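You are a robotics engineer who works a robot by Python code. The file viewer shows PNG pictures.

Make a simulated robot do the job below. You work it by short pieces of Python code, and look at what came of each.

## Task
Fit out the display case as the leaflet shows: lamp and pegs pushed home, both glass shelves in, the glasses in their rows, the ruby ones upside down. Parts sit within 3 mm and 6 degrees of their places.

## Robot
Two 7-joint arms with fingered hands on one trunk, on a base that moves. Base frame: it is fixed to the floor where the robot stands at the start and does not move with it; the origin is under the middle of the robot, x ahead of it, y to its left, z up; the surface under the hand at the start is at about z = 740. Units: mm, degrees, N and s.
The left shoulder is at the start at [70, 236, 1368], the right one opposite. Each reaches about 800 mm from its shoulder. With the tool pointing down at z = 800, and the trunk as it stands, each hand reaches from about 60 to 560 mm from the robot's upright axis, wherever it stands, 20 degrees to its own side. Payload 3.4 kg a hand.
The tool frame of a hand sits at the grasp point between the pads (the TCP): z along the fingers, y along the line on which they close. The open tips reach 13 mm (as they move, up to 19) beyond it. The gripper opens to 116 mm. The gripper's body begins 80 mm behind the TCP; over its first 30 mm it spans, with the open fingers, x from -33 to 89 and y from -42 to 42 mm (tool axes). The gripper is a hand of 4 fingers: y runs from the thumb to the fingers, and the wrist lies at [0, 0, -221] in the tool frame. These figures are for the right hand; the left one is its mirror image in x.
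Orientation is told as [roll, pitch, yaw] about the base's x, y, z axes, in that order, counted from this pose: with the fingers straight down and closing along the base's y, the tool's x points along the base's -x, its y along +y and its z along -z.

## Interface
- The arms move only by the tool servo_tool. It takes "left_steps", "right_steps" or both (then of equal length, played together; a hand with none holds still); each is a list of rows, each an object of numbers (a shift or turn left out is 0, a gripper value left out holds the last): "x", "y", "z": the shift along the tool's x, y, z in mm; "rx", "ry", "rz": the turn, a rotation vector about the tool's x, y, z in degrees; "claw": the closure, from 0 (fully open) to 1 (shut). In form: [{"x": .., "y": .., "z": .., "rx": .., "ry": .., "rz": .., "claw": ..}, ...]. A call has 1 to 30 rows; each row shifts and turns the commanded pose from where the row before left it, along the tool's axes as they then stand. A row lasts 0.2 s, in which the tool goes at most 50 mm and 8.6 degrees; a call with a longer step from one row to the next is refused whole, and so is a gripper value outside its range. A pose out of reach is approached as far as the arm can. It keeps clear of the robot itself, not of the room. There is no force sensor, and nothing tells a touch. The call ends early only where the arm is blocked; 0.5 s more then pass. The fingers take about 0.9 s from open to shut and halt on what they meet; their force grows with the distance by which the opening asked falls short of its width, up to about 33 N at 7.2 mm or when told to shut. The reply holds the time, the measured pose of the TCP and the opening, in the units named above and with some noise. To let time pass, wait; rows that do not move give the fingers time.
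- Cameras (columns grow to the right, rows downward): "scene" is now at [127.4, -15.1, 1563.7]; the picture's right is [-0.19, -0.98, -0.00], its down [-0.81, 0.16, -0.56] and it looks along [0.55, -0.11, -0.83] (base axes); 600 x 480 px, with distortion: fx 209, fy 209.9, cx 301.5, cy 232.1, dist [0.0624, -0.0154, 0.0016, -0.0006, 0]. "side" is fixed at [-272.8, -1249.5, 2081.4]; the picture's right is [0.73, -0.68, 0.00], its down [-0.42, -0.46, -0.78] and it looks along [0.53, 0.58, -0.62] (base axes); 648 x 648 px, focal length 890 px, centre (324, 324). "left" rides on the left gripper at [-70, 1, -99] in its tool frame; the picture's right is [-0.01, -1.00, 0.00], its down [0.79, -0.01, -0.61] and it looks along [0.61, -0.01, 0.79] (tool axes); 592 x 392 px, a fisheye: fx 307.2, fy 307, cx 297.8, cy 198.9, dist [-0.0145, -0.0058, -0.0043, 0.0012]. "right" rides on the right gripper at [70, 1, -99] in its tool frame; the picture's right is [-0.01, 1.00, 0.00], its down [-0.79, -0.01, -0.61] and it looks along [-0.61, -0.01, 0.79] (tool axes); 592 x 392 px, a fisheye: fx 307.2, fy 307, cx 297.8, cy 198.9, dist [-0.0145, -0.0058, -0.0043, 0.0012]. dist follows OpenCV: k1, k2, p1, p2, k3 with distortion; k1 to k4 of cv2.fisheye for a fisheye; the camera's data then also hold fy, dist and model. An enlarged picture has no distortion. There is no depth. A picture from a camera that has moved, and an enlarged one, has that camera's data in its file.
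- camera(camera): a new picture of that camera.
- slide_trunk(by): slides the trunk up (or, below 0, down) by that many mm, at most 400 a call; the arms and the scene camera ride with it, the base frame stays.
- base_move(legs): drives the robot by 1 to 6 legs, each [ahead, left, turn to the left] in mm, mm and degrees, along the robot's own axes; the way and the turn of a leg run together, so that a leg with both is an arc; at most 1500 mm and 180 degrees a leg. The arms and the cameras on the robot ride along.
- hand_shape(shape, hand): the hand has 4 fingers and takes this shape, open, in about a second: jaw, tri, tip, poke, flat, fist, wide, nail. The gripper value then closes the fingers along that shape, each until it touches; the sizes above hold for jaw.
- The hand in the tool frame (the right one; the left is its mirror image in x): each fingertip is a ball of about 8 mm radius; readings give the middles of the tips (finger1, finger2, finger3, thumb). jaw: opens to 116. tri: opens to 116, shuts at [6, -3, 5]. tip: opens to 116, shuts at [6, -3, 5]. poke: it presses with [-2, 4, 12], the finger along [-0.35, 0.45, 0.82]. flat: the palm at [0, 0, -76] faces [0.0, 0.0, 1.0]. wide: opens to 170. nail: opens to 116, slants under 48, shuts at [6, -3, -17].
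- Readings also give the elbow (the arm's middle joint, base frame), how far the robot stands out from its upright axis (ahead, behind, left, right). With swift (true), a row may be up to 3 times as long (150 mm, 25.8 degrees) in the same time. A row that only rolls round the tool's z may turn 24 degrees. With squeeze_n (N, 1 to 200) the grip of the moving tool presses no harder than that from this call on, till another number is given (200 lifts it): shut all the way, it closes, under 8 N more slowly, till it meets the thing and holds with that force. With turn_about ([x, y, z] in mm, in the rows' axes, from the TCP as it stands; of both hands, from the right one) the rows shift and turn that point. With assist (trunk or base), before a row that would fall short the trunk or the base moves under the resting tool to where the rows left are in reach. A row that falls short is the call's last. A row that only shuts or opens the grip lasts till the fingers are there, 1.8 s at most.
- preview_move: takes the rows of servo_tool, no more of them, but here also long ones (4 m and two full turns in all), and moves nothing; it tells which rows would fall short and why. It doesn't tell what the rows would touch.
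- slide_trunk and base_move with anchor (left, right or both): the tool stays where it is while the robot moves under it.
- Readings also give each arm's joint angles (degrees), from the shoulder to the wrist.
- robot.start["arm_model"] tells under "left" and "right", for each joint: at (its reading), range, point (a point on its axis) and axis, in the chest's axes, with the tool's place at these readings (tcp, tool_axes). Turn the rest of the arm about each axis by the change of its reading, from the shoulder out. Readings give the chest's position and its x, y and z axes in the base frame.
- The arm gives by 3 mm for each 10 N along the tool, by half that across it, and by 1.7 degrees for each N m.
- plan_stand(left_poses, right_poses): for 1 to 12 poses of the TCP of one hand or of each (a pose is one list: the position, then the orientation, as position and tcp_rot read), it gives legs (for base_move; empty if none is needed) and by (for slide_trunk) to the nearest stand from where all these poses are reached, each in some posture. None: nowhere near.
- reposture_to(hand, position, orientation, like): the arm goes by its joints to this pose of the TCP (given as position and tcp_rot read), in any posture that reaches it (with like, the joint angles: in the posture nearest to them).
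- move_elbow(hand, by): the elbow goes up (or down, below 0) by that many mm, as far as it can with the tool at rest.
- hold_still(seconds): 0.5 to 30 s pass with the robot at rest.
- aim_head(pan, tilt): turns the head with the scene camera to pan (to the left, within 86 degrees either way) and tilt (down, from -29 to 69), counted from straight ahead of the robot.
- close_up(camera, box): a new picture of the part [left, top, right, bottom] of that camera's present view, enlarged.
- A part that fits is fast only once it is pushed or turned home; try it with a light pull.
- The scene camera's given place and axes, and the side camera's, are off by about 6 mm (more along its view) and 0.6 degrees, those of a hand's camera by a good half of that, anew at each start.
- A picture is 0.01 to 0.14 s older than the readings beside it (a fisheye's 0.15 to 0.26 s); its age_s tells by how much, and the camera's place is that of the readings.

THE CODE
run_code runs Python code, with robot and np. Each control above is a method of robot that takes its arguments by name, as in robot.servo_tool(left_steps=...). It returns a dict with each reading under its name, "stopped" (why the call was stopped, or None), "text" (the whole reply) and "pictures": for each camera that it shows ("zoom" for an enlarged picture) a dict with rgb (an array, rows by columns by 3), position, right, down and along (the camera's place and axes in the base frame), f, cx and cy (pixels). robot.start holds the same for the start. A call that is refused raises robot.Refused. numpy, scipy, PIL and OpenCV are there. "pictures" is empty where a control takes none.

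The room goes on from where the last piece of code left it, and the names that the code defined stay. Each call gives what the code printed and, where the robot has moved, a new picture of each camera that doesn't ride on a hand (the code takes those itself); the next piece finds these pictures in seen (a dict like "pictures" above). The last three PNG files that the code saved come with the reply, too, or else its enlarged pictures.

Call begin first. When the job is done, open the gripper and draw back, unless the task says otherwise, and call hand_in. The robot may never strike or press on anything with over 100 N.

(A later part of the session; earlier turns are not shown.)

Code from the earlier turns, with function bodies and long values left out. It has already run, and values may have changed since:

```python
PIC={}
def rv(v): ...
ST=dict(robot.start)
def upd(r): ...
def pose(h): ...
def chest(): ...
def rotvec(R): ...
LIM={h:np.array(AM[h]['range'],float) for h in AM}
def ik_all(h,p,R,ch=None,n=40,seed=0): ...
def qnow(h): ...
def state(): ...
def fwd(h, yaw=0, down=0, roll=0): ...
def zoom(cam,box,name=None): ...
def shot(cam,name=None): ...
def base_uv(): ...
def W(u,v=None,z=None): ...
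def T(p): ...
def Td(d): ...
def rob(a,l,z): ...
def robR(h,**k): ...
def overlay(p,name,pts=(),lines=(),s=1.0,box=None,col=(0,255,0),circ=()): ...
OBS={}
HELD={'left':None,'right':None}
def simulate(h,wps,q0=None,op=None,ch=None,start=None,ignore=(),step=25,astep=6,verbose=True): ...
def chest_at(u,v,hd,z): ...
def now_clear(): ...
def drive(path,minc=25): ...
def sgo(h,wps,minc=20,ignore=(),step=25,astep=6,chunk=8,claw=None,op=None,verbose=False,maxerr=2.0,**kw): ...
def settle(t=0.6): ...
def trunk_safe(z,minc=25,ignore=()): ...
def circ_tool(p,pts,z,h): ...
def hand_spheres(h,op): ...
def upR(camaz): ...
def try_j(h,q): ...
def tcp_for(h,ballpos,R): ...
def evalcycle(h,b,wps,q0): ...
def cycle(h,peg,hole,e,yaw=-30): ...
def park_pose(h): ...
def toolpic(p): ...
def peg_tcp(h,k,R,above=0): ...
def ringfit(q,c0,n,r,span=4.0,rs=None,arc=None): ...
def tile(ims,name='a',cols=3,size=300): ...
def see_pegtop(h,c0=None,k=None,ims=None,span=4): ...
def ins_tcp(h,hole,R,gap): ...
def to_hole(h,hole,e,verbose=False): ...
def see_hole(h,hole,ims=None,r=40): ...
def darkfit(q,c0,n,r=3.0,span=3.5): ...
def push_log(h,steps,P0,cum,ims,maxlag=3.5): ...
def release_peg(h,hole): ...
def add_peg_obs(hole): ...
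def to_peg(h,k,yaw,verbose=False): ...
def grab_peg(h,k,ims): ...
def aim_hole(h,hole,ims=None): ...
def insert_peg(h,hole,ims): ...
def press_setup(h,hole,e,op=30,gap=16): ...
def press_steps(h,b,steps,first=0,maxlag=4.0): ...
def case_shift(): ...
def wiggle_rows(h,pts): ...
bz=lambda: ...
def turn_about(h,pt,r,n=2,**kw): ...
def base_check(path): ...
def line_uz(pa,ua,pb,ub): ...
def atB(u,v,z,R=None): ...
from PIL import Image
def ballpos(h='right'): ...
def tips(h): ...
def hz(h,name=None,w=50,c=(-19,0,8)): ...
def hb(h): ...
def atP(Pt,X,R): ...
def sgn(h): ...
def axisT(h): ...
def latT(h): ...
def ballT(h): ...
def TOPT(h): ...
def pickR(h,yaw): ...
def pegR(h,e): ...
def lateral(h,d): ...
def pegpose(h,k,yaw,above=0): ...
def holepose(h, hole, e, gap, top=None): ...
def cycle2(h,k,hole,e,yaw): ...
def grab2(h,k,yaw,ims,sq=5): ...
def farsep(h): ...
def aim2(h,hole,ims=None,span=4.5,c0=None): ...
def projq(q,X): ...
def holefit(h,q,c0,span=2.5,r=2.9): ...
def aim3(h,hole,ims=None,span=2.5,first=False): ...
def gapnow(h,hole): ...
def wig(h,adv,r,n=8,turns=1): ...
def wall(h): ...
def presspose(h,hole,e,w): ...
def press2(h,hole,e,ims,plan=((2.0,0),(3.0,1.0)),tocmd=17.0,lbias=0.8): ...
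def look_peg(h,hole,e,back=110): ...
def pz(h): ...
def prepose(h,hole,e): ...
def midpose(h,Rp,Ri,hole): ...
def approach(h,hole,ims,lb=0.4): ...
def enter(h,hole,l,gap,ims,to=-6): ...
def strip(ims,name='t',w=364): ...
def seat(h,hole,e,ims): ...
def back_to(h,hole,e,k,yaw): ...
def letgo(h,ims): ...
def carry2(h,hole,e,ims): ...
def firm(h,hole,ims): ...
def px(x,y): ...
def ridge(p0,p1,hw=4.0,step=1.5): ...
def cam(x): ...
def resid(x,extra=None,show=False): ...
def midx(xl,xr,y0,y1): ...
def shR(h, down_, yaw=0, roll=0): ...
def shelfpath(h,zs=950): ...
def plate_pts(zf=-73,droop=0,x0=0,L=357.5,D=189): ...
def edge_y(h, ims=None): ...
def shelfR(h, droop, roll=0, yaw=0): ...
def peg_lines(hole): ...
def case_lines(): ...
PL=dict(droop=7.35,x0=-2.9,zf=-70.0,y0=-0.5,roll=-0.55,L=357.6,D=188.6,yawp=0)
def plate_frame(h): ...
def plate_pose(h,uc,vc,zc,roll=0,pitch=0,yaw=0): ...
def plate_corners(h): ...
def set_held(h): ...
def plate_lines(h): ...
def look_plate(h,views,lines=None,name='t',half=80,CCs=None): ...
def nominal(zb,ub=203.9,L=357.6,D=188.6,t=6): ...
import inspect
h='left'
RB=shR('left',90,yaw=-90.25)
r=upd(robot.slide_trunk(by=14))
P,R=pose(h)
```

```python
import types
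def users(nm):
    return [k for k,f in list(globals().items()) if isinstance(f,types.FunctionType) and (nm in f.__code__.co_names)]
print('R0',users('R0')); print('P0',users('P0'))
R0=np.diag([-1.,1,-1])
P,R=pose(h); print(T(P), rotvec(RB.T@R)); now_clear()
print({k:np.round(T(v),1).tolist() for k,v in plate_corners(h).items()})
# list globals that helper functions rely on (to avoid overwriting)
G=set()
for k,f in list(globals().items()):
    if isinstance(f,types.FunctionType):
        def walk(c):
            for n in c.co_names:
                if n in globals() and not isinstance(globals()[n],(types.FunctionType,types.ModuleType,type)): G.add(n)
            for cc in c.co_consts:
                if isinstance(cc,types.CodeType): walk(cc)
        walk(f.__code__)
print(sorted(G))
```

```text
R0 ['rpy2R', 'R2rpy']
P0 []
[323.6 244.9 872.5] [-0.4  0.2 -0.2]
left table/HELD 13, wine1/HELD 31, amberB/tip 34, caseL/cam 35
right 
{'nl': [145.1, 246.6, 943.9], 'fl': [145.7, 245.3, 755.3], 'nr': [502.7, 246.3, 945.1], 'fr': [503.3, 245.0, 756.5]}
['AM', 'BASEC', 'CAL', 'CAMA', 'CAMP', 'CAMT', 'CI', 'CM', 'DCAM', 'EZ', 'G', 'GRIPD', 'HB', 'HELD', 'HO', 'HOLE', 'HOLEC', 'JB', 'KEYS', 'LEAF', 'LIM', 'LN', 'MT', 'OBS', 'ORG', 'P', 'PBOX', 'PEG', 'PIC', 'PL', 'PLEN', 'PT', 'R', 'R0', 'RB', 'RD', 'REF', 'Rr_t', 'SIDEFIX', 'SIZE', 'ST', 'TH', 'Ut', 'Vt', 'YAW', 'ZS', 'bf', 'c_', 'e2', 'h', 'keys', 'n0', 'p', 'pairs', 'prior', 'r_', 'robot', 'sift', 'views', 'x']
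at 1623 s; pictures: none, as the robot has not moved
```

```python
trunk_safe(1340,minc=8)
settle(); print(T(pose(h)[0]))
trunk_safe(1425,minc=20)
settle(); p=shot('left','b7'); print(T(pose(h)[0]),ST[h+'_opening']); state()
simulate(h,[(W(324,248,1100),RB),(W(322,260,1165),RB),(W(315,320,1165),RB)])
```

```text
trunk: table/lHELD 13, wine1/lHELD 31, amberB/ltip 34, caseL/lcam 35
chest z 1340.3
[324.2 246.1 949.8]
trunk: wine1/lHELD 30, caseL/lcam 37, caseB/lcam 37, ruby3/lHELD 38
chest z 1427.3
[ 323.7  244.8 1033.4] 12.3
t 1627.0; robot x, y, heading [5.4, 149.2, -77.6]; chest position [11.4, 148.1, 1426.9]; trunk travel left (down, up) [-933.0, 7.0]; stands out [551.0, 263.0, 783.0, 447.0]; head pan, tilt [80.0, 41.9]; 
left [780.1, 38.7, 1033.4] [0.4, 0.1, -167.4] 12.3 jaw elbow [509.8, 168.6, 1341.5] [-6.1, 72.4, 2.7, 43.3, 80.5, -74.3, -46.4]
right [-223.5, -430.1, 1364.2] [1.1, 64.9, 88.3] 44.0 jaw elbow [-330.4, -91.8, 1210.8] [16.0, 30.9, 7.9, 138.0, 13.1, -92.1, 114.0]
  sim [ 324.  248. 1100.] ikerr 0.0 dq 11 [-32.  78.  29.  54.  84. -81. -42.] elb [ 104.  452. 1374.] | caseL/cam 36, caseB/cam 36, wall/HELD 49, caseT/forearm 58
  sim [ 322.  260. 1165.] ikerr 0.0 dq 11 [-40.  74.  53.  61.  73. -94. -41.] elb [ 103.  472. 1372.] | caseL/cam 41, caseB/cam 41, wall/HELD 49, caseT/cam 51
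  sim [ 315.  320. 1165.] ikerr 0.0 dq 6 [ -45.   62.   68.   72.   65. -101.  -44.] elb [  87.  518. 1342.] | wall/HELD 53, caseL/cam 63, caseB/cam 63, caseT/cam 65
at 1627 s; pictures: scene, side, b7.png
```

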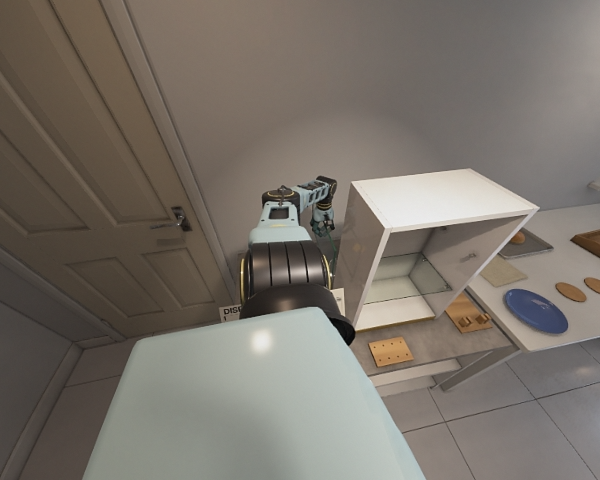

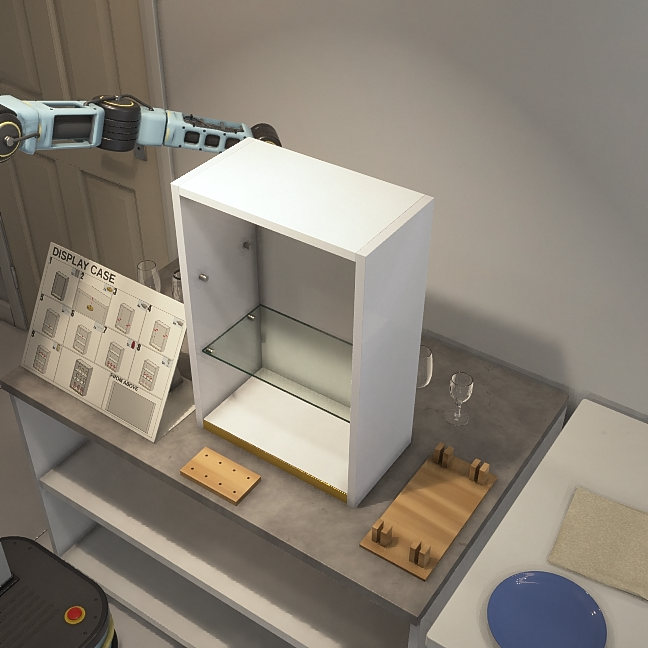

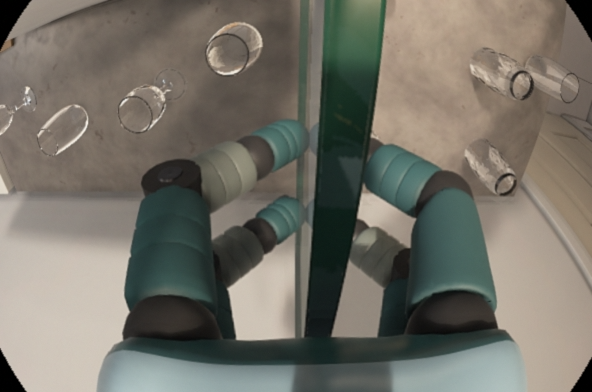

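```python
sgo(h,[(W(320,262,1090),RB),(W(312,300,1160),RB),(W(300,325,1160),RB)],minc=25,step=10,verbose=True)
settle(); p=shot('left','b8'); print(T(pose(h)[0]),ST[h+'_opening']); state(); now_clear()
print(LIM[h])
print(base_check([(-620,522,-90),(-820,522,-90)]))
```

```text
sim [ 320.  262. 1090.] ikerr 0.0 dq 14 [-40.  75.  36.  57.  82. -80. -41.] elb [ 102.  468. 1368.] | caseL/cam 39, caseB/cam 39, wall/HELD 50, leafstand/HELD 54
  sim [ 312.  300. 1160.] ikerr 0.0 dq 10 [-50.  65.  65.  71.  71. -96. -41.] elb [  94.  512. 1358.] | wall/HELD 55, caseL/cam 55, caseB/cam 55, leaf/HELD 73
  sim [ 300.  325. 1160.] ikerr 0.0 dq 4 [-52.  59.  70.  78.  69. -99. -41.] elb [  83.  536. 1346.] | wall/HELD 67, leaf/HELD 68
left at [ 302.  326. 1162.] err [2. 1. 2.] [ 0.1 -0.2 -0.3] op 12.2 elb [  78.  533. 1342.] q [ -50.   59.   70.   78.   67. -100.  -42.] | 
[ 302.   326.1 1162. ] 12.2
t 1633.1; robot x, y, heading [5.4, 149.2, -77.6]; chest position [11.0, 148.9, 1426.9]; trunk travel left (down, up) [-933.0, 7.0]; stands out [551.0, 263.0, 758.0, 447.0]; head pan, tilt [80.0, 41.9]; 
left [741.1, 113.3, 1162.0] [-0.1, 0.1, -167.9] 12.2 jaw elbow [478.7, 268.0, 1344.5] [-49.7, 58.7, 69.8, 77.8, 66.8, -100.2, -42.1]
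right [-223.4, -430.1, 1364.4] [1.1, 64.9, 88.3] 44.0 jaw elbow [-331.0, -87.0, 1211.2] [16.1, 31.1, 7.7, 137.9, 13.1, -92.1, 114.1]
left leaf/HELD 70, wall/HELD 71, caseL/knuckle 95, caseB/knuckle 96
right 
[[ -66.  170.]
 [ -23.  147.]
 [-147.  147.]
 [   2.  144.]
 [-164.  164.]
 [-115.  115.]
 [-172.  172.]]
base path: table/BASE 33, leaf/lHELD 35, wall/lHELD 75, caseL/lknuckle 75, caseB/lknuckle 75, caseT/lcuff 88
32.757324263085565
at 1633 s; pictures: scene, side, b8.png
```

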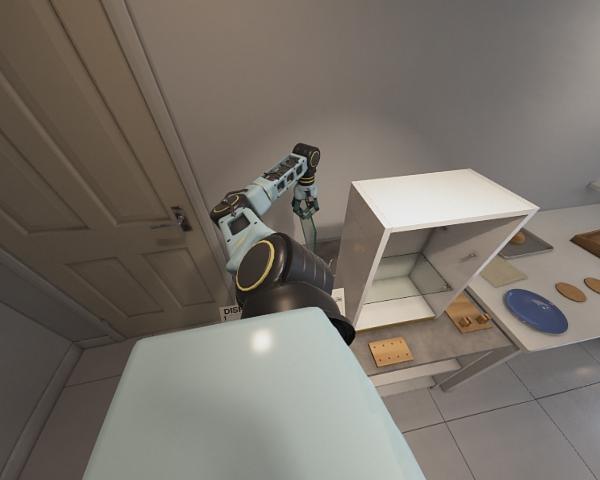

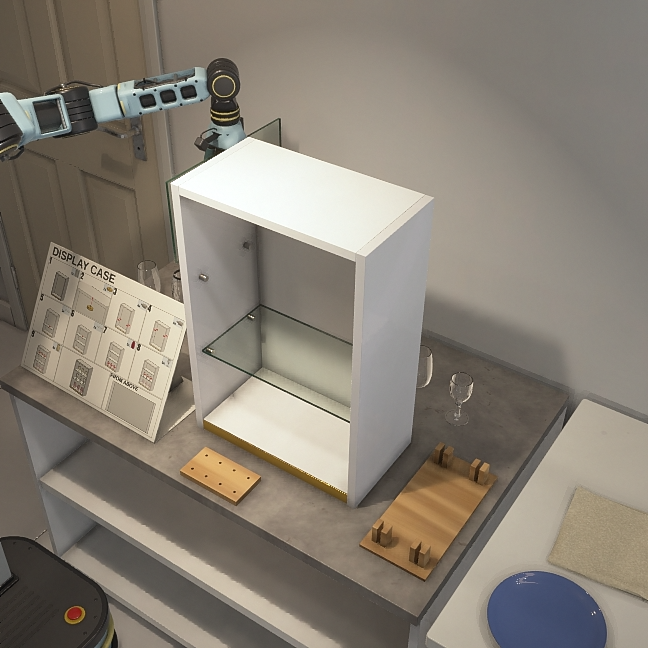

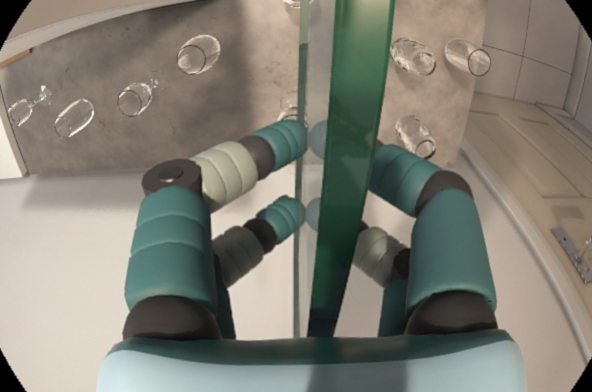

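```python
z=zoom('side',[130,90,330,290],'z')
overlay(z,'z',lines=plate_lines(h),col=(255,0,0))
print({k:np.round(T(v),1).tolist() for k,v in plate_corners(h).items()})
```

```text
{'nl': [123.6, 328.7, 1233.7], 'fl': [123.9, 329.0, 1045.1], 'nr': [481.1, 325.3, 1234.3], 'fr': [481.5, 325.6, 1045.7]}
at 1633 s; pictures: z.png
```

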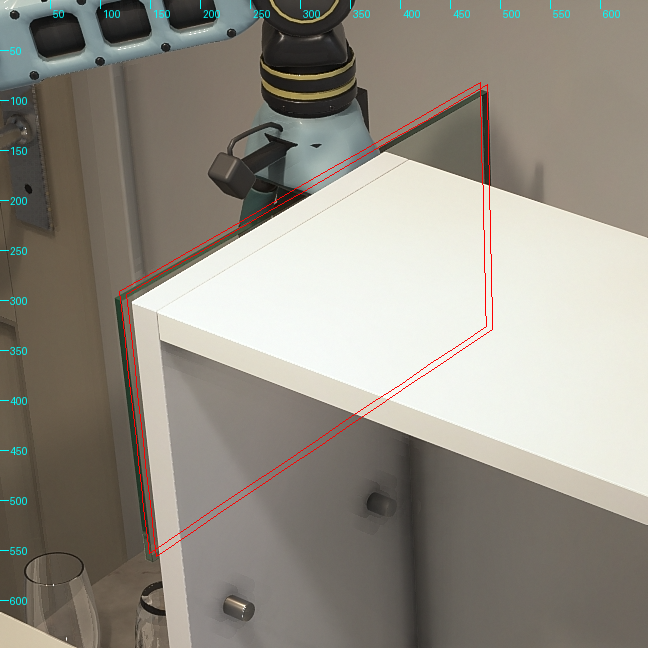

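```python
drive([(-560,522,-90)],minc=25)
settle(); p=shot('left','b9'); print(base_uv(), T(pose(h)[0]),ST[h+'_opening'])
z=zoom('side',[20,90,300,370],'z')
overlay(z,'z',lines=plate_lines(h),col=(255,0,0))
```

```text
base path: table/BASE 33, leaf/lHELD 35, wall/lHELD 75, caseL/lknuckle 75, caseB/lknuckle 75, caseT/lcuff 88
base None [-557.8  519.3  -90.5]
(np.float64(-557.9105504518735), np.float64(519.2736344139648), np.float64(-90.54567835033336)) [ 149.5  326.9 1161.5] 12.2
at 1636 s; pictures: scene, side, b9.png, z.png
```

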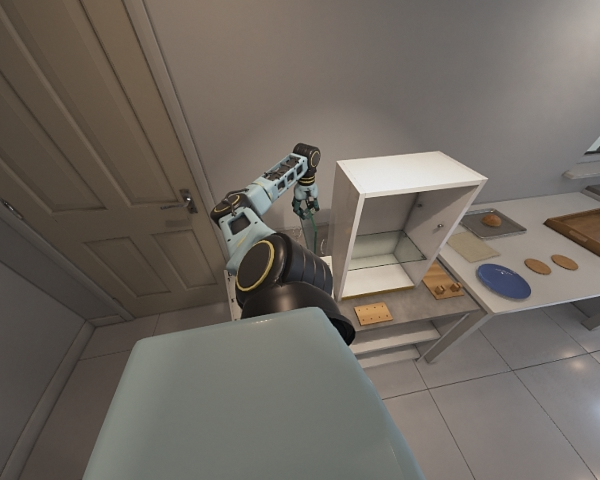

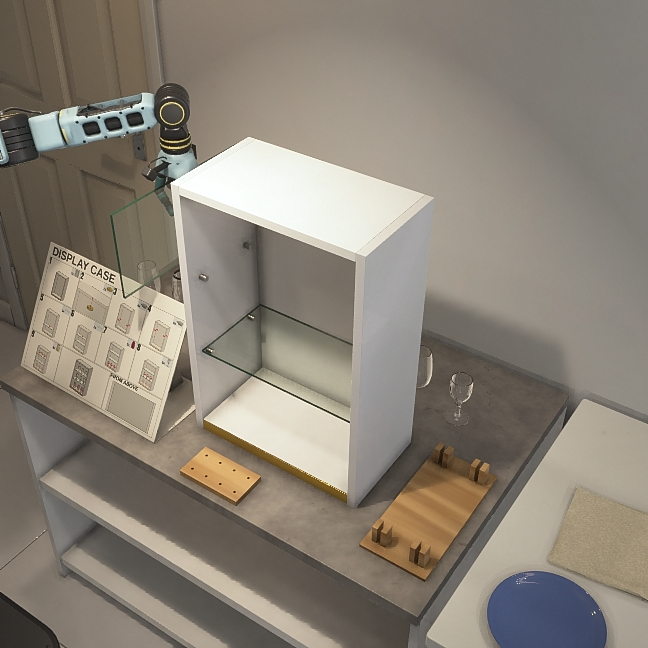

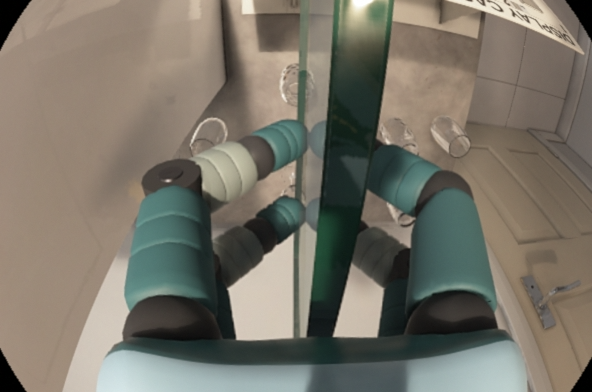

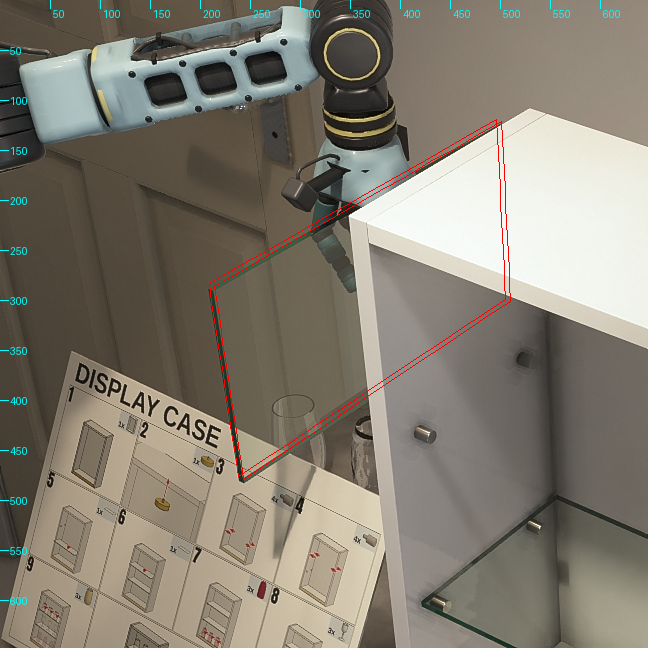

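```python
drive([(-880,520,-90)],minc=25)
settle(); p=shot('left','b9'); print(base_uv(), T(pose(h)[0]),ST[h+'_opening'])
Rn_=shR('left',90,yaw=base_uv()[2])
simulate(h,[(rob(260,620,0)*[1,1,0]+[0,0,1160],Rn_),(rob(380,450,0)*[1,1,0]+[0,0,1140],Rn_),(rob(450,250,0)*[1,1,0]+[0,0,1120],Rn_),(rob(470,120,0)*[1,1,0]+[0,0,1120],Rn_)])
state()
```

```text
base path: leaf/lHELD 36, caseL/lknuckle 67, caseB/lknuckle 78, caseT/lcuff 80, pegLbu/lknuckle 112, pegLfu/lknuckle 112
base None [-879.4  521.2  -90.2]
(np.float64(-879.582533570661), np.float64(521.242206593617), np.float64(-90.24567835033335)) [-169.3  326.  1160.7] 12.2
Traceback (most recent call last):
  File "code251", line 4, in <module>
    simulate(h,[(rob(260,620,0)*[1,1,0]+[0,0,1160],Rn_),(rob(380,450,0)*[1,1,0]+[0,0,1140],Rn_),(rob(450,250,0)*[1,1,0]+[0,0,1120],Rn_),(rob(470,120,0)*[1,1,0]+[0,0,1120],Rn_)])
                 ~~~^^^^^^^^^^^
  File "code28", line 5, in rob
    o,Rb=RB(); c=ST['chest position'][2]; return o+Rb@np.array([a,l,0.])+[0,0,c+z]
         ~~^^
TypeError: 'numpy.ndarray' object is not callable
at 1639 s; pictures: scene, side, b9.png
```

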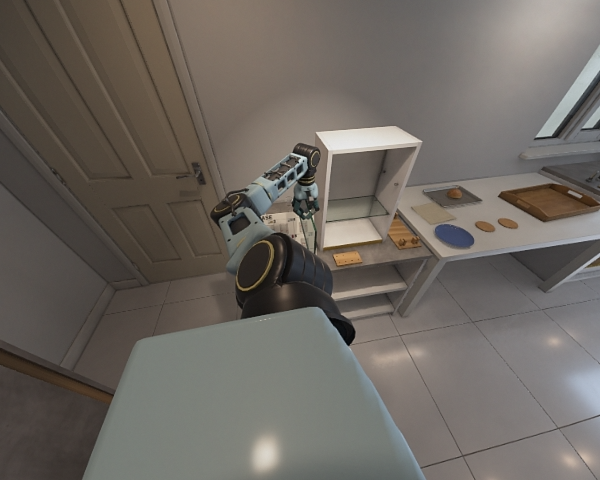

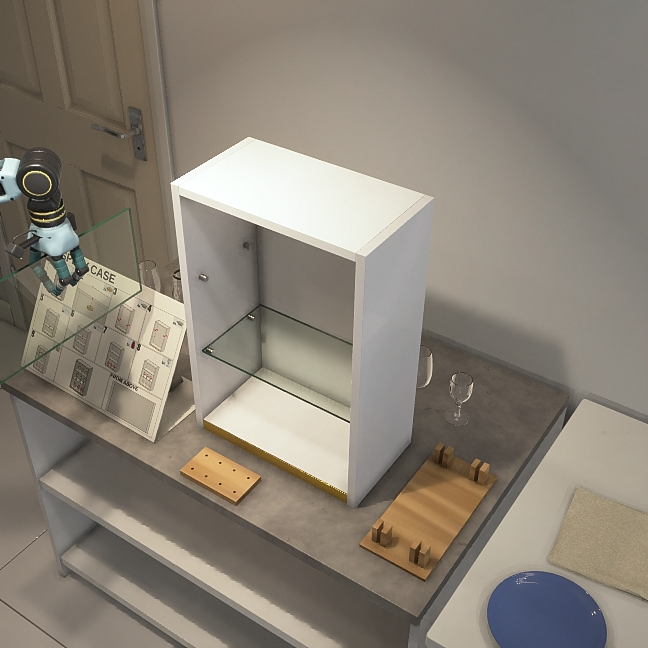

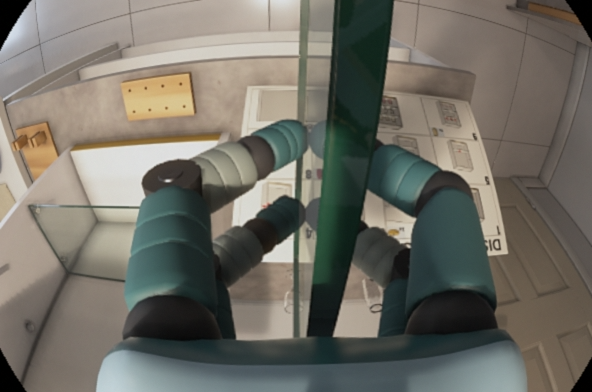

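```python
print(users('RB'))
def RB():
    x,y,hd=ST['robot x, y, heading']; return np.array([x,y,0.]),rv([0,0,hd])
print(T(rob(520,-350,-60)), T(pose('right')[0]))
Rn_=shR('left',90,yaw=base_uv()[2])
def robz(a,l,z): p=rob(a,l,0); p[2]=z; return p
wp=[(robz(260,620,1160),Rn_),(robz(380,450,1140),Rn_),(robz(450,250,1120),Rn_),(robz(470,120,1120),Rn_)]
simulate(h,wp)
state()
```

```text
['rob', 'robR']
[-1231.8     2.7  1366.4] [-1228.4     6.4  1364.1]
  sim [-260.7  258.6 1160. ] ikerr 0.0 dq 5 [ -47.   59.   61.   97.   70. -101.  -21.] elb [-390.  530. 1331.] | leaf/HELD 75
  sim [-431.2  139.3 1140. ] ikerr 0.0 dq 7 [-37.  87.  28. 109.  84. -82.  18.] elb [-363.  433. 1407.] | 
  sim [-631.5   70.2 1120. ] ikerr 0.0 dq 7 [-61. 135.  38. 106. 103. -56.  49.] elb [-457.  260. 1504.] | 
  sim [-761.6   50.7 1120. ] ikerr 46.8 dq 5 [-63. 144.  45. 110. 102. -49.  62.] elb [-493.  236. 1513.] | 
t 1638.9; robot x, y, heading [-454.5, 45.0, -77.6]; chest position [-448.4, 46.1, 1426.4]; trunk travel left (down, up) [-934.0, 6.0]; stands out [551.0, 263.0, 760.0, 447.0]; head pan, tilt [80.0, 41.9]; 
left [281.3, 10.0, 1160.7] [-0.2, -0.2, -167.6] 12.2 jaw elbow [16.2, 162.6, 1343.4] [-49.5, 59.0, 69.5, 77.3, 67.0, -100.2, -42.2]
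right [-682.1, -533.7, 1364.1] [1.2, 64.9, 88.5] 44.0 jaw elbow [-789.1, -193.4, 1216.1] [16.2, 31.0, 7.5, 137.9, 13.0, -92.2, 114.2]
at 1639 s; pictures: none, as the robot has not moved
```

```python
def show_all(h,p,R,ch=None,n=12):
    s=ik_all(h,p,R,ch if ch is not None else chest())
    for x in s[:n]:
        q=x[0] if isinstance(x,tuple) else x
        print(np.round(q,0), 'marg',np.minimum(q-LIM[h][:,0],LIM[h][:,1]-q).min().round(0))
print('front down'); show_all(h,robz(470,120,1120),Rn_)
print('mid'); show_all(h,robz(380,450,1140),Rn_)
chI=chest_at(-650,-90,3,1340)
PLt=dict(PL); PL.update(droop=-7.35,zf=-70)
for uc in(-98,107):
    p_,R_=plate_pose(h,uc,0,1126); print('ins',uc,T(p_),Td(R_[:,2]),Td(R_[:,1])); show_all(h,p_,R_,chI)
PL.update(PLt)
```

```text
front down
[  49.   26.  -53.   96. -126.  107. -127.] marg 8.0
[  64.   33.  -72.   96. -111.   95. -121.] marg 20.0
[ 116.   18. -139.   96.  -63.   51. -123.] marg 8.0
[ 101.   29. -119.   96.   98.  -66.   63.] marg 28.0
[ 64.  33. -73.  96.  69. -95.  59.] marg 20.0
[ 118.   15. -143.   96.  122.  -48.   55.] marg 4.0
[ 83.  34. -96.  96.  83. -81.  63.] marg 34.0
[  52.   27.  -57.   96.   57. -105.   54.] marg 10.0
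[ 112.   22. -134.   96.  111.  -55.   59.] marg 13.0
mid
[ 112.  -16.  123.  109. -103.  -59.  -84.] marg 7.0
[ -11.   74.   10.  109. -106.   94. -164.] marg 8.0
[ -12.   74.   10.  109. -105.   93. -164.] marg 8.0
[107. -19. 118. 109. -99. -64. -85.] marg 4.0
[ 19.  93. -32. 109.  88. -77.  19.] marg 35.0
[133.   4. 143. 109.  42.  36. 115.] marg 4.0
[ 38.  92. -50. 110.  87. -78.  19.] marg 34.0
[  -1.   53.   14.  109.   56. -112.    8.] marg 3.0
[ 53. -20.  65. 109. 121. 109. 104.] marg 3.0
[-49.  88.  39. 109.  85. -81.  18.] marg 17.0
[134.   5. 144. 109.  40.  35. 116.] marg 3.0
[ 67.  92. -79. 110.  86. -79.  18.] marg 34.0
ins -98 [-122.1   -0.5 1127.5] [ 1.  -0.  -0.1] [0.1 0.  1. ]
[  -6.    1.  -32.  118.  131.   41. -138.] marg 24.0
[-17. -20. -22. 118. -40. -25.  14.] marg 3.0
[  84.   27. -121.  118.  -13.  -91.  117.] marg 24.0
[  13.   22.  -51.  118.  135.   60. -115.] marg 26.0
[-17. -20. -22. 118. -40. -25.  14.] marg 3.0
[ 59.  35. -96. 118. -28. -83.  97.] marg 26.0
[ 24.  29. -62. 118. -41. -68.  74.] marg 26.0
[  23.   28.  -61.  118.  138.   67. -107.] marg 26.0
[  87.   26. -124.  118.  -12.  -91.  120.] marg 23.0
ins 107 [  82.9   -0.5 1127.5] [ 1.  -0.  -0.1] [0.1 0.  1. ]
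[  33.   -9.  -22.   67.  134.   27. -130.] marg 14.0
[ 30. -20.  -6.  67. -46. -20.  32.] marg 3.0
[  76.   14. -104.   67.  -13.  -52.  111.] marg 37.0
[  44.    7.  -50.   67.  143.   39. -106.] marg 21.0
[ 30. -20.  -6.  67. -46. -20.  32.] marg 3.0
[  45.    7.  -51.   67.  143.   39. -105.] marg 21.0
[ 72.  15. -97.  67. -17. -51. 107.] marg 38.0
[ 56.  13. -70.  67. -28. -46.  89.] marg 36.0
[  88.    9. -125.   67.   -3.  -54.  126.] marg 22.0
at 1639 s; pictures: none, as the robot has not moved
```

```python
def plate_corners(h):
    P,R=pose(h); c,Rp=plate_frame(h)
    return {k:P+R@(c+Rp@np.array([sx*PL['L']/2,0,sz*PL['D']/2])) for k,sx,sz in(('nl',1,-1),('fl',1,1),('nr',-1,-1),('fr',-1,1))}
sgo(h,[(robz(260,600,1160),Rn_),(robz(360,460,1100),Rn_)],minc=30,step=14,verbose=True)
robot.aim_head(pan=45,tilt=42)
settle(); p=shot('left','b9'); state()
```

```text
sim [-280.7  258.7 1160. ] ikerr 0.0 dq 5 [ -47.   57.   61.  102.   70. -102.  -17.] elb [-394.  536. 1326.] | leaf/HELD 75
  sim [-421.1  159.3 1100. ] ikerr 0.0 dq 8 [-35.  79.  22. 110.  77. -81.  16.] elb [-367.  455. 1374.] | 
left at [-423.7  159.7 1100.2] err [-2.6  0.4  0.2] [ 0.2  0.1 -0. ] op 12.4 elb [-375.  460. 1368.] q [-34.  76.  22. 110.  75. -83.  14.] | 
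t 1647.7; robot x, y, heading [-454.4, 45.0, -77.6]; chest position [-450.3, 43.5, 1428.4]; trunk travel left (down, up) [-934.0, 6.0]; stands out [552.0, 263.0, 571.0, 448.0]; head pan, tilt [45.0, 41.9]; 
left [69.6, -207.7, 1100.2] [-0.1, 0.3, -167.7] 12.4 jaw elbow [51.2, 95.4, 1362.1] [-33.9, 75.3, 22.9, 110.7, 74.0, -83.5, 14.5]
right [-683.7, -533.2, 1363.0] [1.0, 64.8, 88.2] 44.0 jaw elbow [-790.0, -191.9, 1213.0] [15.8, 31.0, 7.5, 138.2, 12.8, -92.0, 114.3]
at 1648 s; pictures: scene, side, b9.png
```

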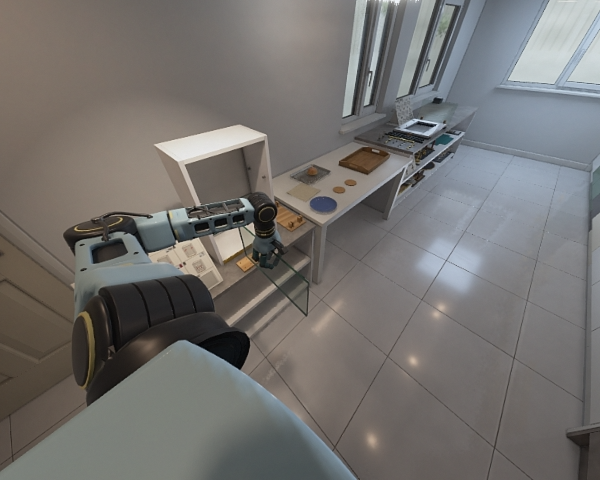

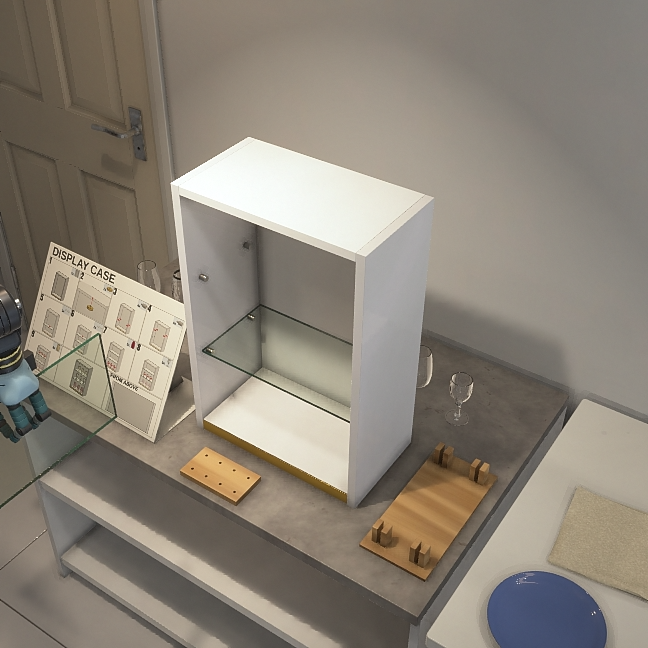

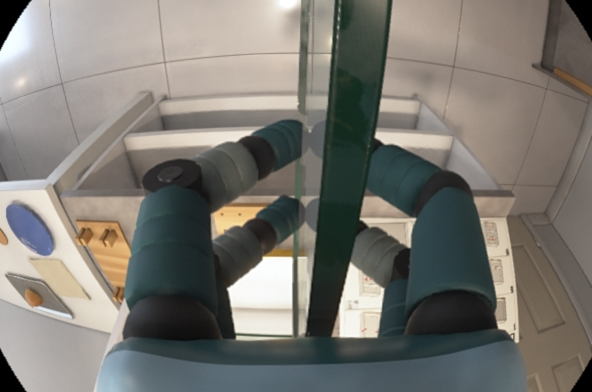

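```python
def elb(h,by):
    r=upd(robot.move_elbow(hand=h,by=by)); print('elbow',r['stopped'],T(np.array(ST[h+'_elbow'])),qnow(h).round(0),T(pose(h)[0]),ST[h+'_opening'])
elb(h,-70)
sgo(h,[(robz(410,340,1050),Rn_)],minc=30,step=14,verbose=True)
elb(h,-70)
simulate(h,[(robz(450,200,1040),Rn_),(robz(460,110,1040),Rn_)])
```

```text
elbow None [-395.9  466.3 1304.5] [-20.  62.  19. 111.  64. -96.  10.] [-424.1  159.6 1100.6] 12.4
  sim [-541.2  109.8 1050. ] ikerr 0.0 dq 9 [ 10.  51. -18. 107.  52. -96.  25.] elb [-433.  394. 1255.] | 
left at [-540.3  111.5 1049.1] err [ 0.9  1.8 -0.9] [ 0.  -0.  -0.1] op 12.0 elb [-439.  402. 1251.] q [  8.  51. -15. 108.  51. -97.  24.] | 
elbow None [-521.5  408.2 1183.9] [   4.   26.    3.  108.   27. -112.    6.] [-539.4  110.4 1049.2] 11.9
  sim [-681.4   70.4 1040. ] ikerr 0.0 dq 4 [  17.   13.  -17.   99.   18. -111.   20.] elb [-590.  348. 1176.] | 
  sim [-771.5   60.8 1040. ] ikerr 0.0 dq 3 [  22.    3.  -25.   91.   12. -110.   27.] elb [-641.  325. 1182.] |
at 1653 s; pictures: scene, side
```

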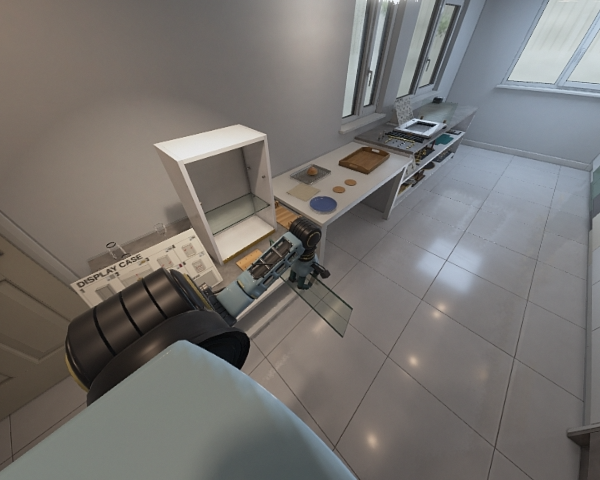

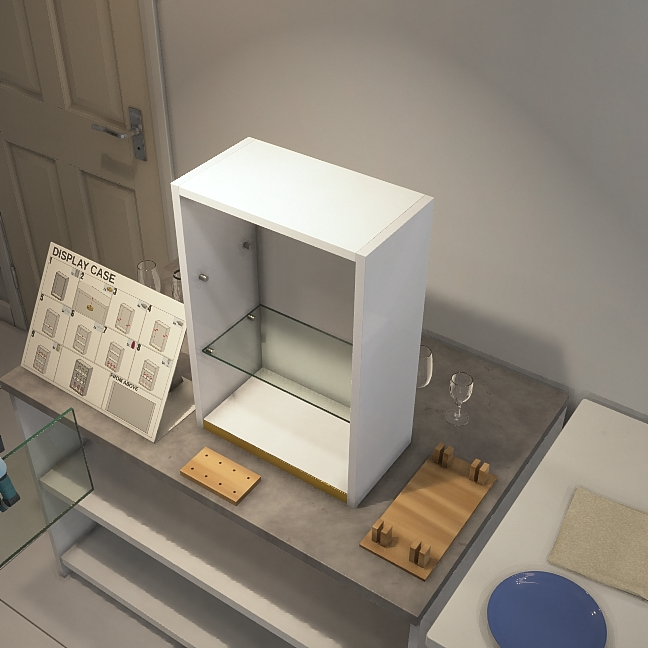

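```python
elb(h,30)
sgo(h,[(robz(440,220,1040),Rn_),(robz(440,110,1040),Rn_)],minc=30,step=14,verbose=True)
upd(robot.aim_head(pan=0,tilt=42)); state()
print(base_check([(-950,400,-60),(-950,200,-25),(-900,-90,3),(-750,-90,3)]))
```

```text
elbow None [-485.3  407.3 1205. ] [   4.   36.   -4.  108.   38. -106.   14.] [-539.   110.  1049.2] 11.9
  sim [-661.4   80.3 1040. ] ikerr 0.0 dq 4 [  16.   23.  -21.  102.   28. -109.   25.] elb [-546.  353. 1188.] | 
  sim [-771.4   80.8 1040. ] ikerr 0.0 dq 3 [  22.   10.  -32.   97.   20. -110.   35.] elb [-610.  328. 1183.] | 
left at [-772.7   82.8 1041. ] err [-1.3  2.   1. ] [ 0.   0.2 -0.1] op 11.2 elb [-612.  332. 1182.] q [  21.   10.  -32.   98.   21. -110.   35.] | 
t 1660.9; robot x, y, heading [-454.4, 45.0, -77.6]; chest position [-453.0, 41.7, 1425.5]; trunk travel left (down, up) [-934.0, 6.0]; stands out [552.0, 263.0, 334.0, 451.0]; head pan, tilt [-0.1, 41.9]; 
left [-252.9, -361.6, 1040.3] [0.0, -0.2, -167.7] 11.2 jaw elbow [-149.9, -83.3, 1184.4] [21.2, 10.2, -31.6, 98.3, 20.7, -110.2, 35.0]
right [-685.0, -534.4, 1362.6] [0.7, 64.7, 88.0] 44.0 jaw elbow [-790.5, -190.0, 1211.9] [16.1, 31.0, 7.5, 138.4, 12.9, -92.5, 114.3]
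base path: 
247.8696957145812
at 1661 s; pictures: scene, side
```

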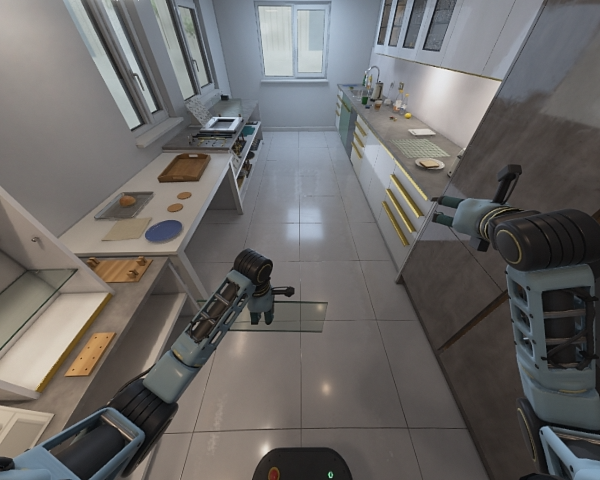

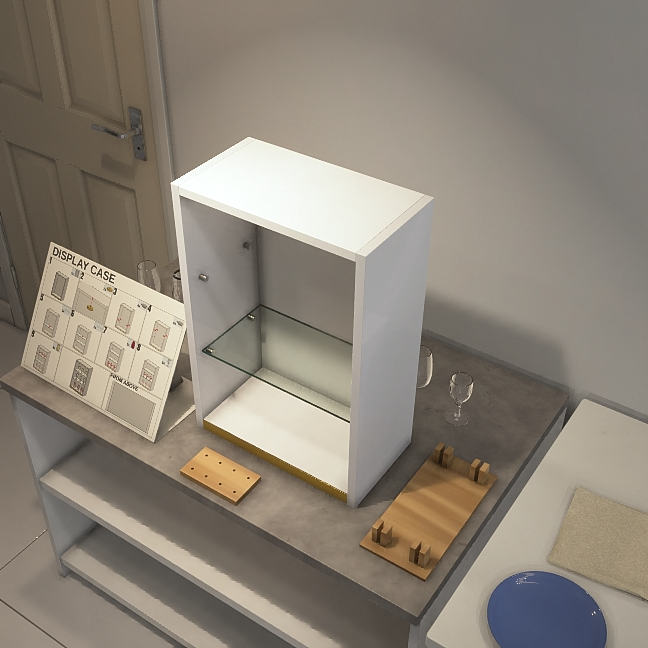

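```python
p=shot('left','b10')
drive([(-950,300,-50),(-900,-90,3),(-655,-90,3)])
settle(); p=shot('left','b11'); print(base_uv()); state(); now_clear()
tile([Image.fromarray(PIC['b10']['rgb']),Image.fromarray(PIC['b11']['rgb'])],'t',2,592)
```

```text
base path: 
base None [-948.9  304.   -49.9]
base None [-900.1  -89.6    2.7]
base None [-657.   -88.9    2.8]
(np.float64(-657.4860392461957), np.float64(-88.98191388080564), np.float64(2.754321649666643))
t 1672.5; robot x, y, heading [-104.2, -501.8, 15.4]; chest position [-97.0, -499.7, 1427.5]; trunk travel left (down, up) [-934.0, 6.0]; stands out [554.0, 263.0, 334.0, 451.0]; head pan, tilt [-0.1, 41.9]; 
left [293.5, -278.8, 1040.5] [0.0, -0.2, -74.5] 11.7 jaw elbow [7.0, -189.8, 1181.2] [21.3, 10.1, -31.6, 98.1, 20.7, -110.2, 35.0]
right [491.9, -699.7, 1362.4] [0.7, 64.7, -178.8] 44.0 jaw elbow [154.0, -823.9, 1212.4] [16.2, 31.0, 7.4, 138.3, 12.9, -92.5, 114.3]
left caseT/wrist 176, pegboard/HELD 194, table/HELD 196
right
at 1673 s; pictures: scene, side, b10.png, b11.png, t.png
```

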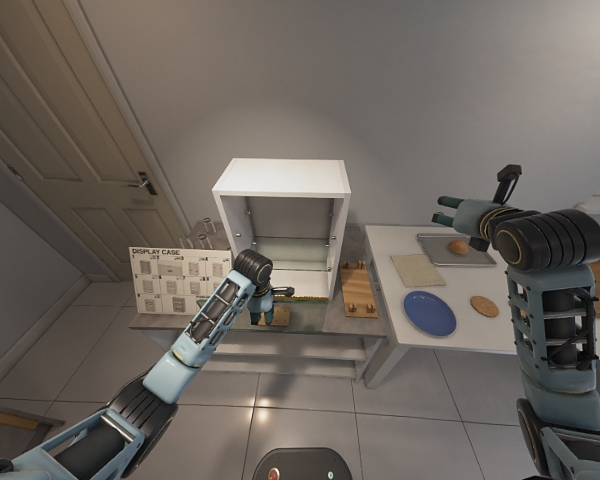

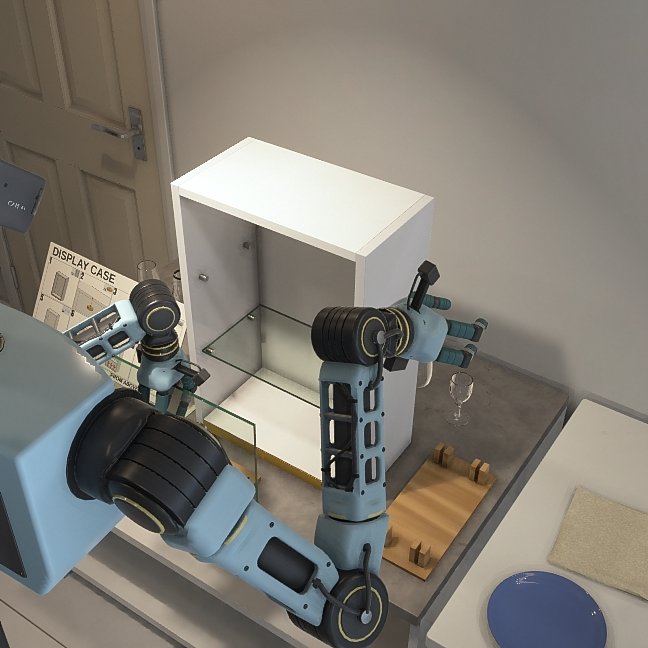

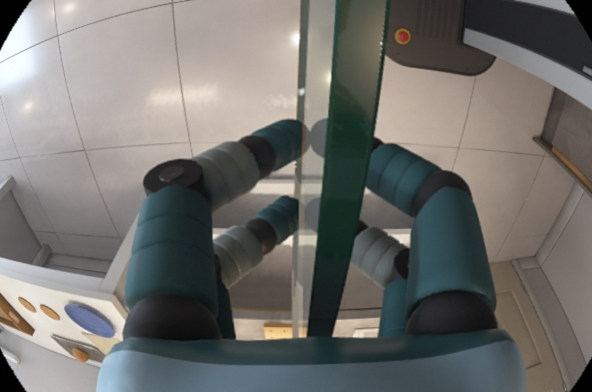

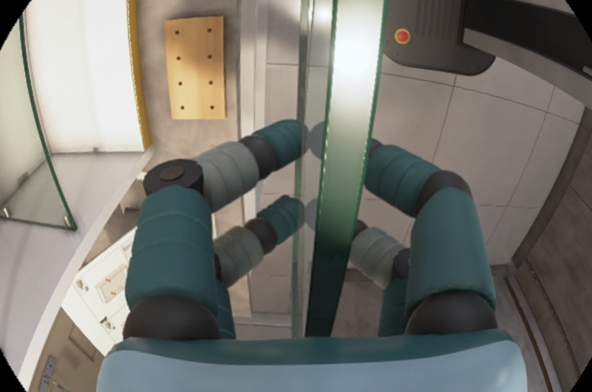

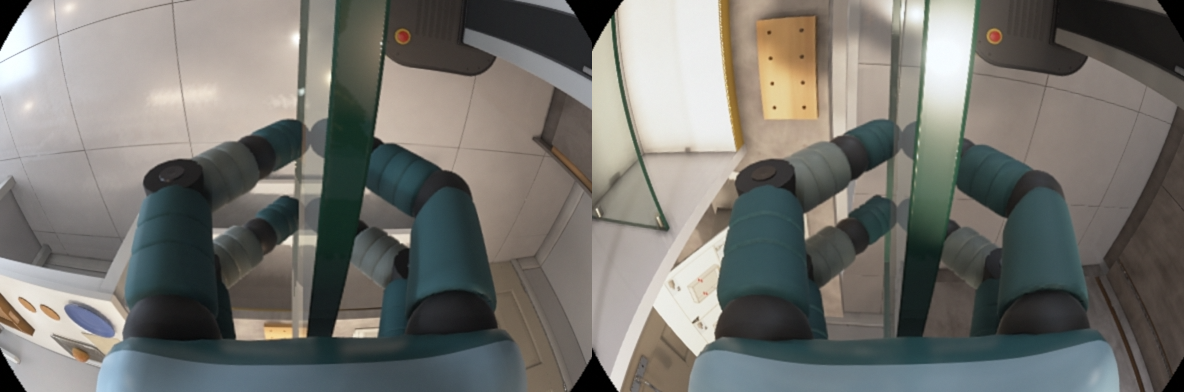

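```python
sgo('right',[(rob(430,-400,-250),robR('right',-10,35)),(rob(380,-400,-420),robR('right',-10,50))],minc=40,verbose=True)
trunk_safe(1345,minc=40)
state()
def shw(dn,u,v,z): return (W(u,v,z),shR(h,dn,yaw=0))
wpP=[shw(90,-222,20,990),shw(70,-200,10,1030),shw(45,-170,0,1080),shw(20,-150,0,1130),shw(-7,-145,0,1170)]
simulate(h,wpP)
```

```text
Traceback (most recent call last):
  File "code258", line 1, in <module>
    sgo('right',[(rob(430,-400,-250),robR('right',-10,35)),(rob(380,-400,-420),robR('right',-10,50))],minc=40,verbose=True)
                                     ~~~~^^^^^^^^^^^^^^^^
TypeError: robR() takes 1 positional argument but 3 were given
at 1673 s; pictures: none, as the robot has not moved
```

```python
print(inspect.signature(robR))
hd_=base_uv()[2]
sgo('right',[(rob(430,-400,-250),fwd('right',yaw=hd_-10,down=35)),(rob(380,-400,-420),fwd('right',yaw=hd_-10,down=50))],minc=40,verbose=True)
trunk_safe(1345,minc=40)
state()
def shw(dn,u,v,z): return (W(u,v,z),shR(h,dn,yaw=0))
wpP=[shw(90,-222,20,990),shw(70,-200,10,1030),shw(45,-170,0,1080),shw(20,-150,0,1130),shw(-7,-145,0,1170)]
simulate(h,wpP)
```

```text
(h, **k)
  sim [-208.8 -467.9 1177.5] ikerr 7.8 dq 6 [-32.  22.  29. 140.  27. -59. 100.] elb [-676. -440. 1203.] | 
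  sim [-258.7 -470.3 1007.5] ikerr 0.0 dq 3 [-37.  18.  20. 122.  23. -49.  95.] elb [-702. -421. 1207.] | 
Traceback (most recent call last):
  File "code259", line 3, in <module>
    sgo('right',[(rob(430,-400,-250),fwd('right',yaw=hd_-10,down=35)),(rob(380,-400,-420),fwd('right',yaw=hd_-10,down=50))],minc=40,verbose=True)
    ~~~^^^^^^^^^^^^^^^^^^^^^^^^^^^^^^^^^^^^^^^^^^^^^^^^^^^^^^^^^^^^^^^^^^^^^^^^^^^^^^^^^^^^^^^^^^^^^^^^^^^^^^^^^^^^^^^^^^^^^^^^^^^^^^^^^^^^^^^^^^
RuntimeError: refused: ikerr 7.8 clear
at 1673 s; pictures: none, as the robot has not moved
```

```python
sgo('right',[(rob(500,-400,-250),fwd('right',yaw=hd_-10,down=35)),(rob(400,-400,-440),fwd('right',yaw=hd_-10,down=50))],minc=40,verbose=True)
trunk_safe(1345,minc=40)
state()
def shw(dn,u,v,z): return (W(u,v,z),shR(h,dn,yaw=0))
wpP=[shw(90,-222,20,990),shw(70,-200,10,1030),shw(45,-170,0,1080),shw(20,-150,0,1130),shw(-7,-145,0,1170)]
simulate(h,wpP)
```

```text
sim [-138.8 -464.5 1177.5] ikerr 0.0 dq 5 [-15.  26.  20. 128.  22. -63. 102.] elb [-600. -449. 1186.] | 
  sim [-238.7 -469.3  987.5] ikerr 0.0 dq 3 [-32.  19.  17. 116.  21. -47.  96.] elb [-681. -423. 1197.] | 
right at [-239.  -468.5  989. ] err [-0.3  0.8  1.5] [-0.1 -0.3  0. ] op 44.0 elb [-684. -420. 1194.] q [-32.  18.  17. 116.  21. -48.  95.] | 
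trunk: 
chest z 1345.6
t 1679.3; robot x, y, heading [-104.1, -501.8, 15.4]; chest position [-100.1, -499.9, 1345.6]; trunk travel left (down, up) [-852.0, 88.0]; stands out [494.0, 263.0, 334.0, 463.0]; head pan, tilt [-0.1, 41.9]; 
left [292.3, -277.7, 960.5] [0.1, -0.2, -74.5] 11.6 jaw elbow [8.5, -189.2, 1098.9] [21.4, 10.1, -31.7, 98.1, 20.8, -110.2, 35.0]
right [386.9, -780.2, 908.5] [0.1, 40.1, -174.5] 44.0 jaw elbow [-59.1, -829.9, 1114.6] [-32.8, 18.8, 16.9, 116.6, 20.9, -47.8, 95.8]
  sim [-222.   20.  990.] ikerr 0.0 dq 8 [  30.   13.  -40.   98.   31. -112.   42.] elb [-448.  204. 1122.] | 
  sim [-200.   10. 1030.] ikerr 0.0 dq 4 [  28.   17.  -44.  113.   19. -104.   47.] elb [-460.  222. 1119.] | 
  sim [-170.   -0. 1080.] ikerr 0.0 dq 4 [ 26.  22. -51. 122.  -0. -92.  53.] elb [-471.  242. 1119.] | 
  sim [-150.   -0. 1130.] ikerr 0.0 dq 5 [ 24.  28. -58. 125. -25. -77.  62.] elb [-487.  263. 1120.] | caseL/HELD 41, caseR/HELD 41, pegRfu/HELD 71, pegLfu/HELD 71
  sim [-145.    0. 1170.] ikerr 0.0 dq 7 [ 22.  30. -64. 119. -61. -66.  83.] elb [-501.  272. 1118.] | caseL/HELD 29, caseR/HELD 30, pegLfu/HELD 61, pegRfu/HELD 61
at 1679 s; pictures: scene, side
```

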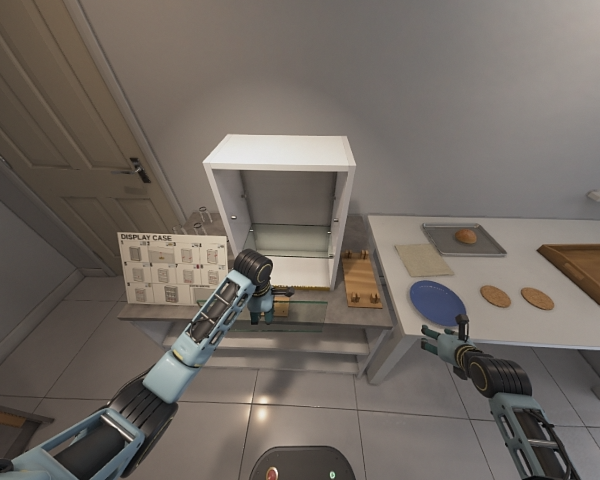

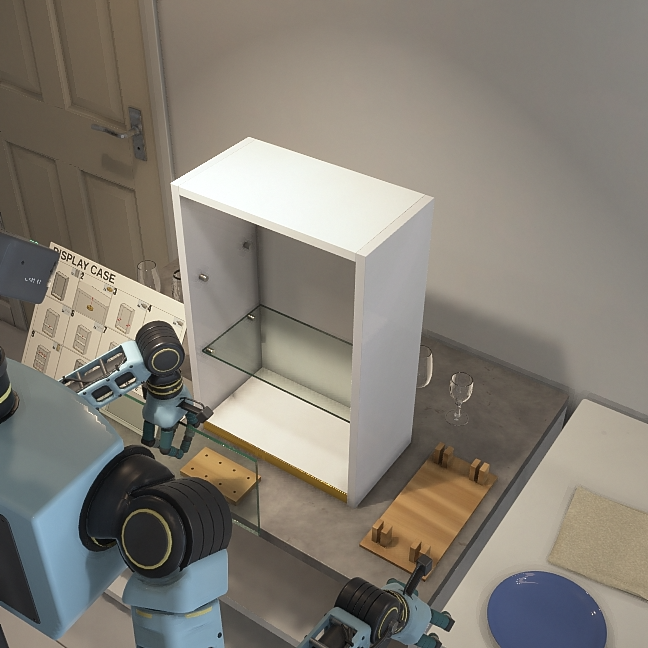

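```python
wpP=[shw(80,-215,15,1000),shw(70,-205,10,1030),shw(45,-180,0,1080)]
sgo(h,wpP,minc=30,step=8,astep=2.5)
settle(); p=shot('left','b12'); print(ST[h+'_opening'])
```

```text
left at [-178.5   -0.2 1078.2] err [ 1.5 -0.2 -1.8] [0.1 0.2 0.2] op 12.2 elb [-501.  216. 1098.] q [ 18.  17. -46. 124.  -7. -92.  45.] | 
12.2
at 1686 s; pictures: scene, side, b12.png
```

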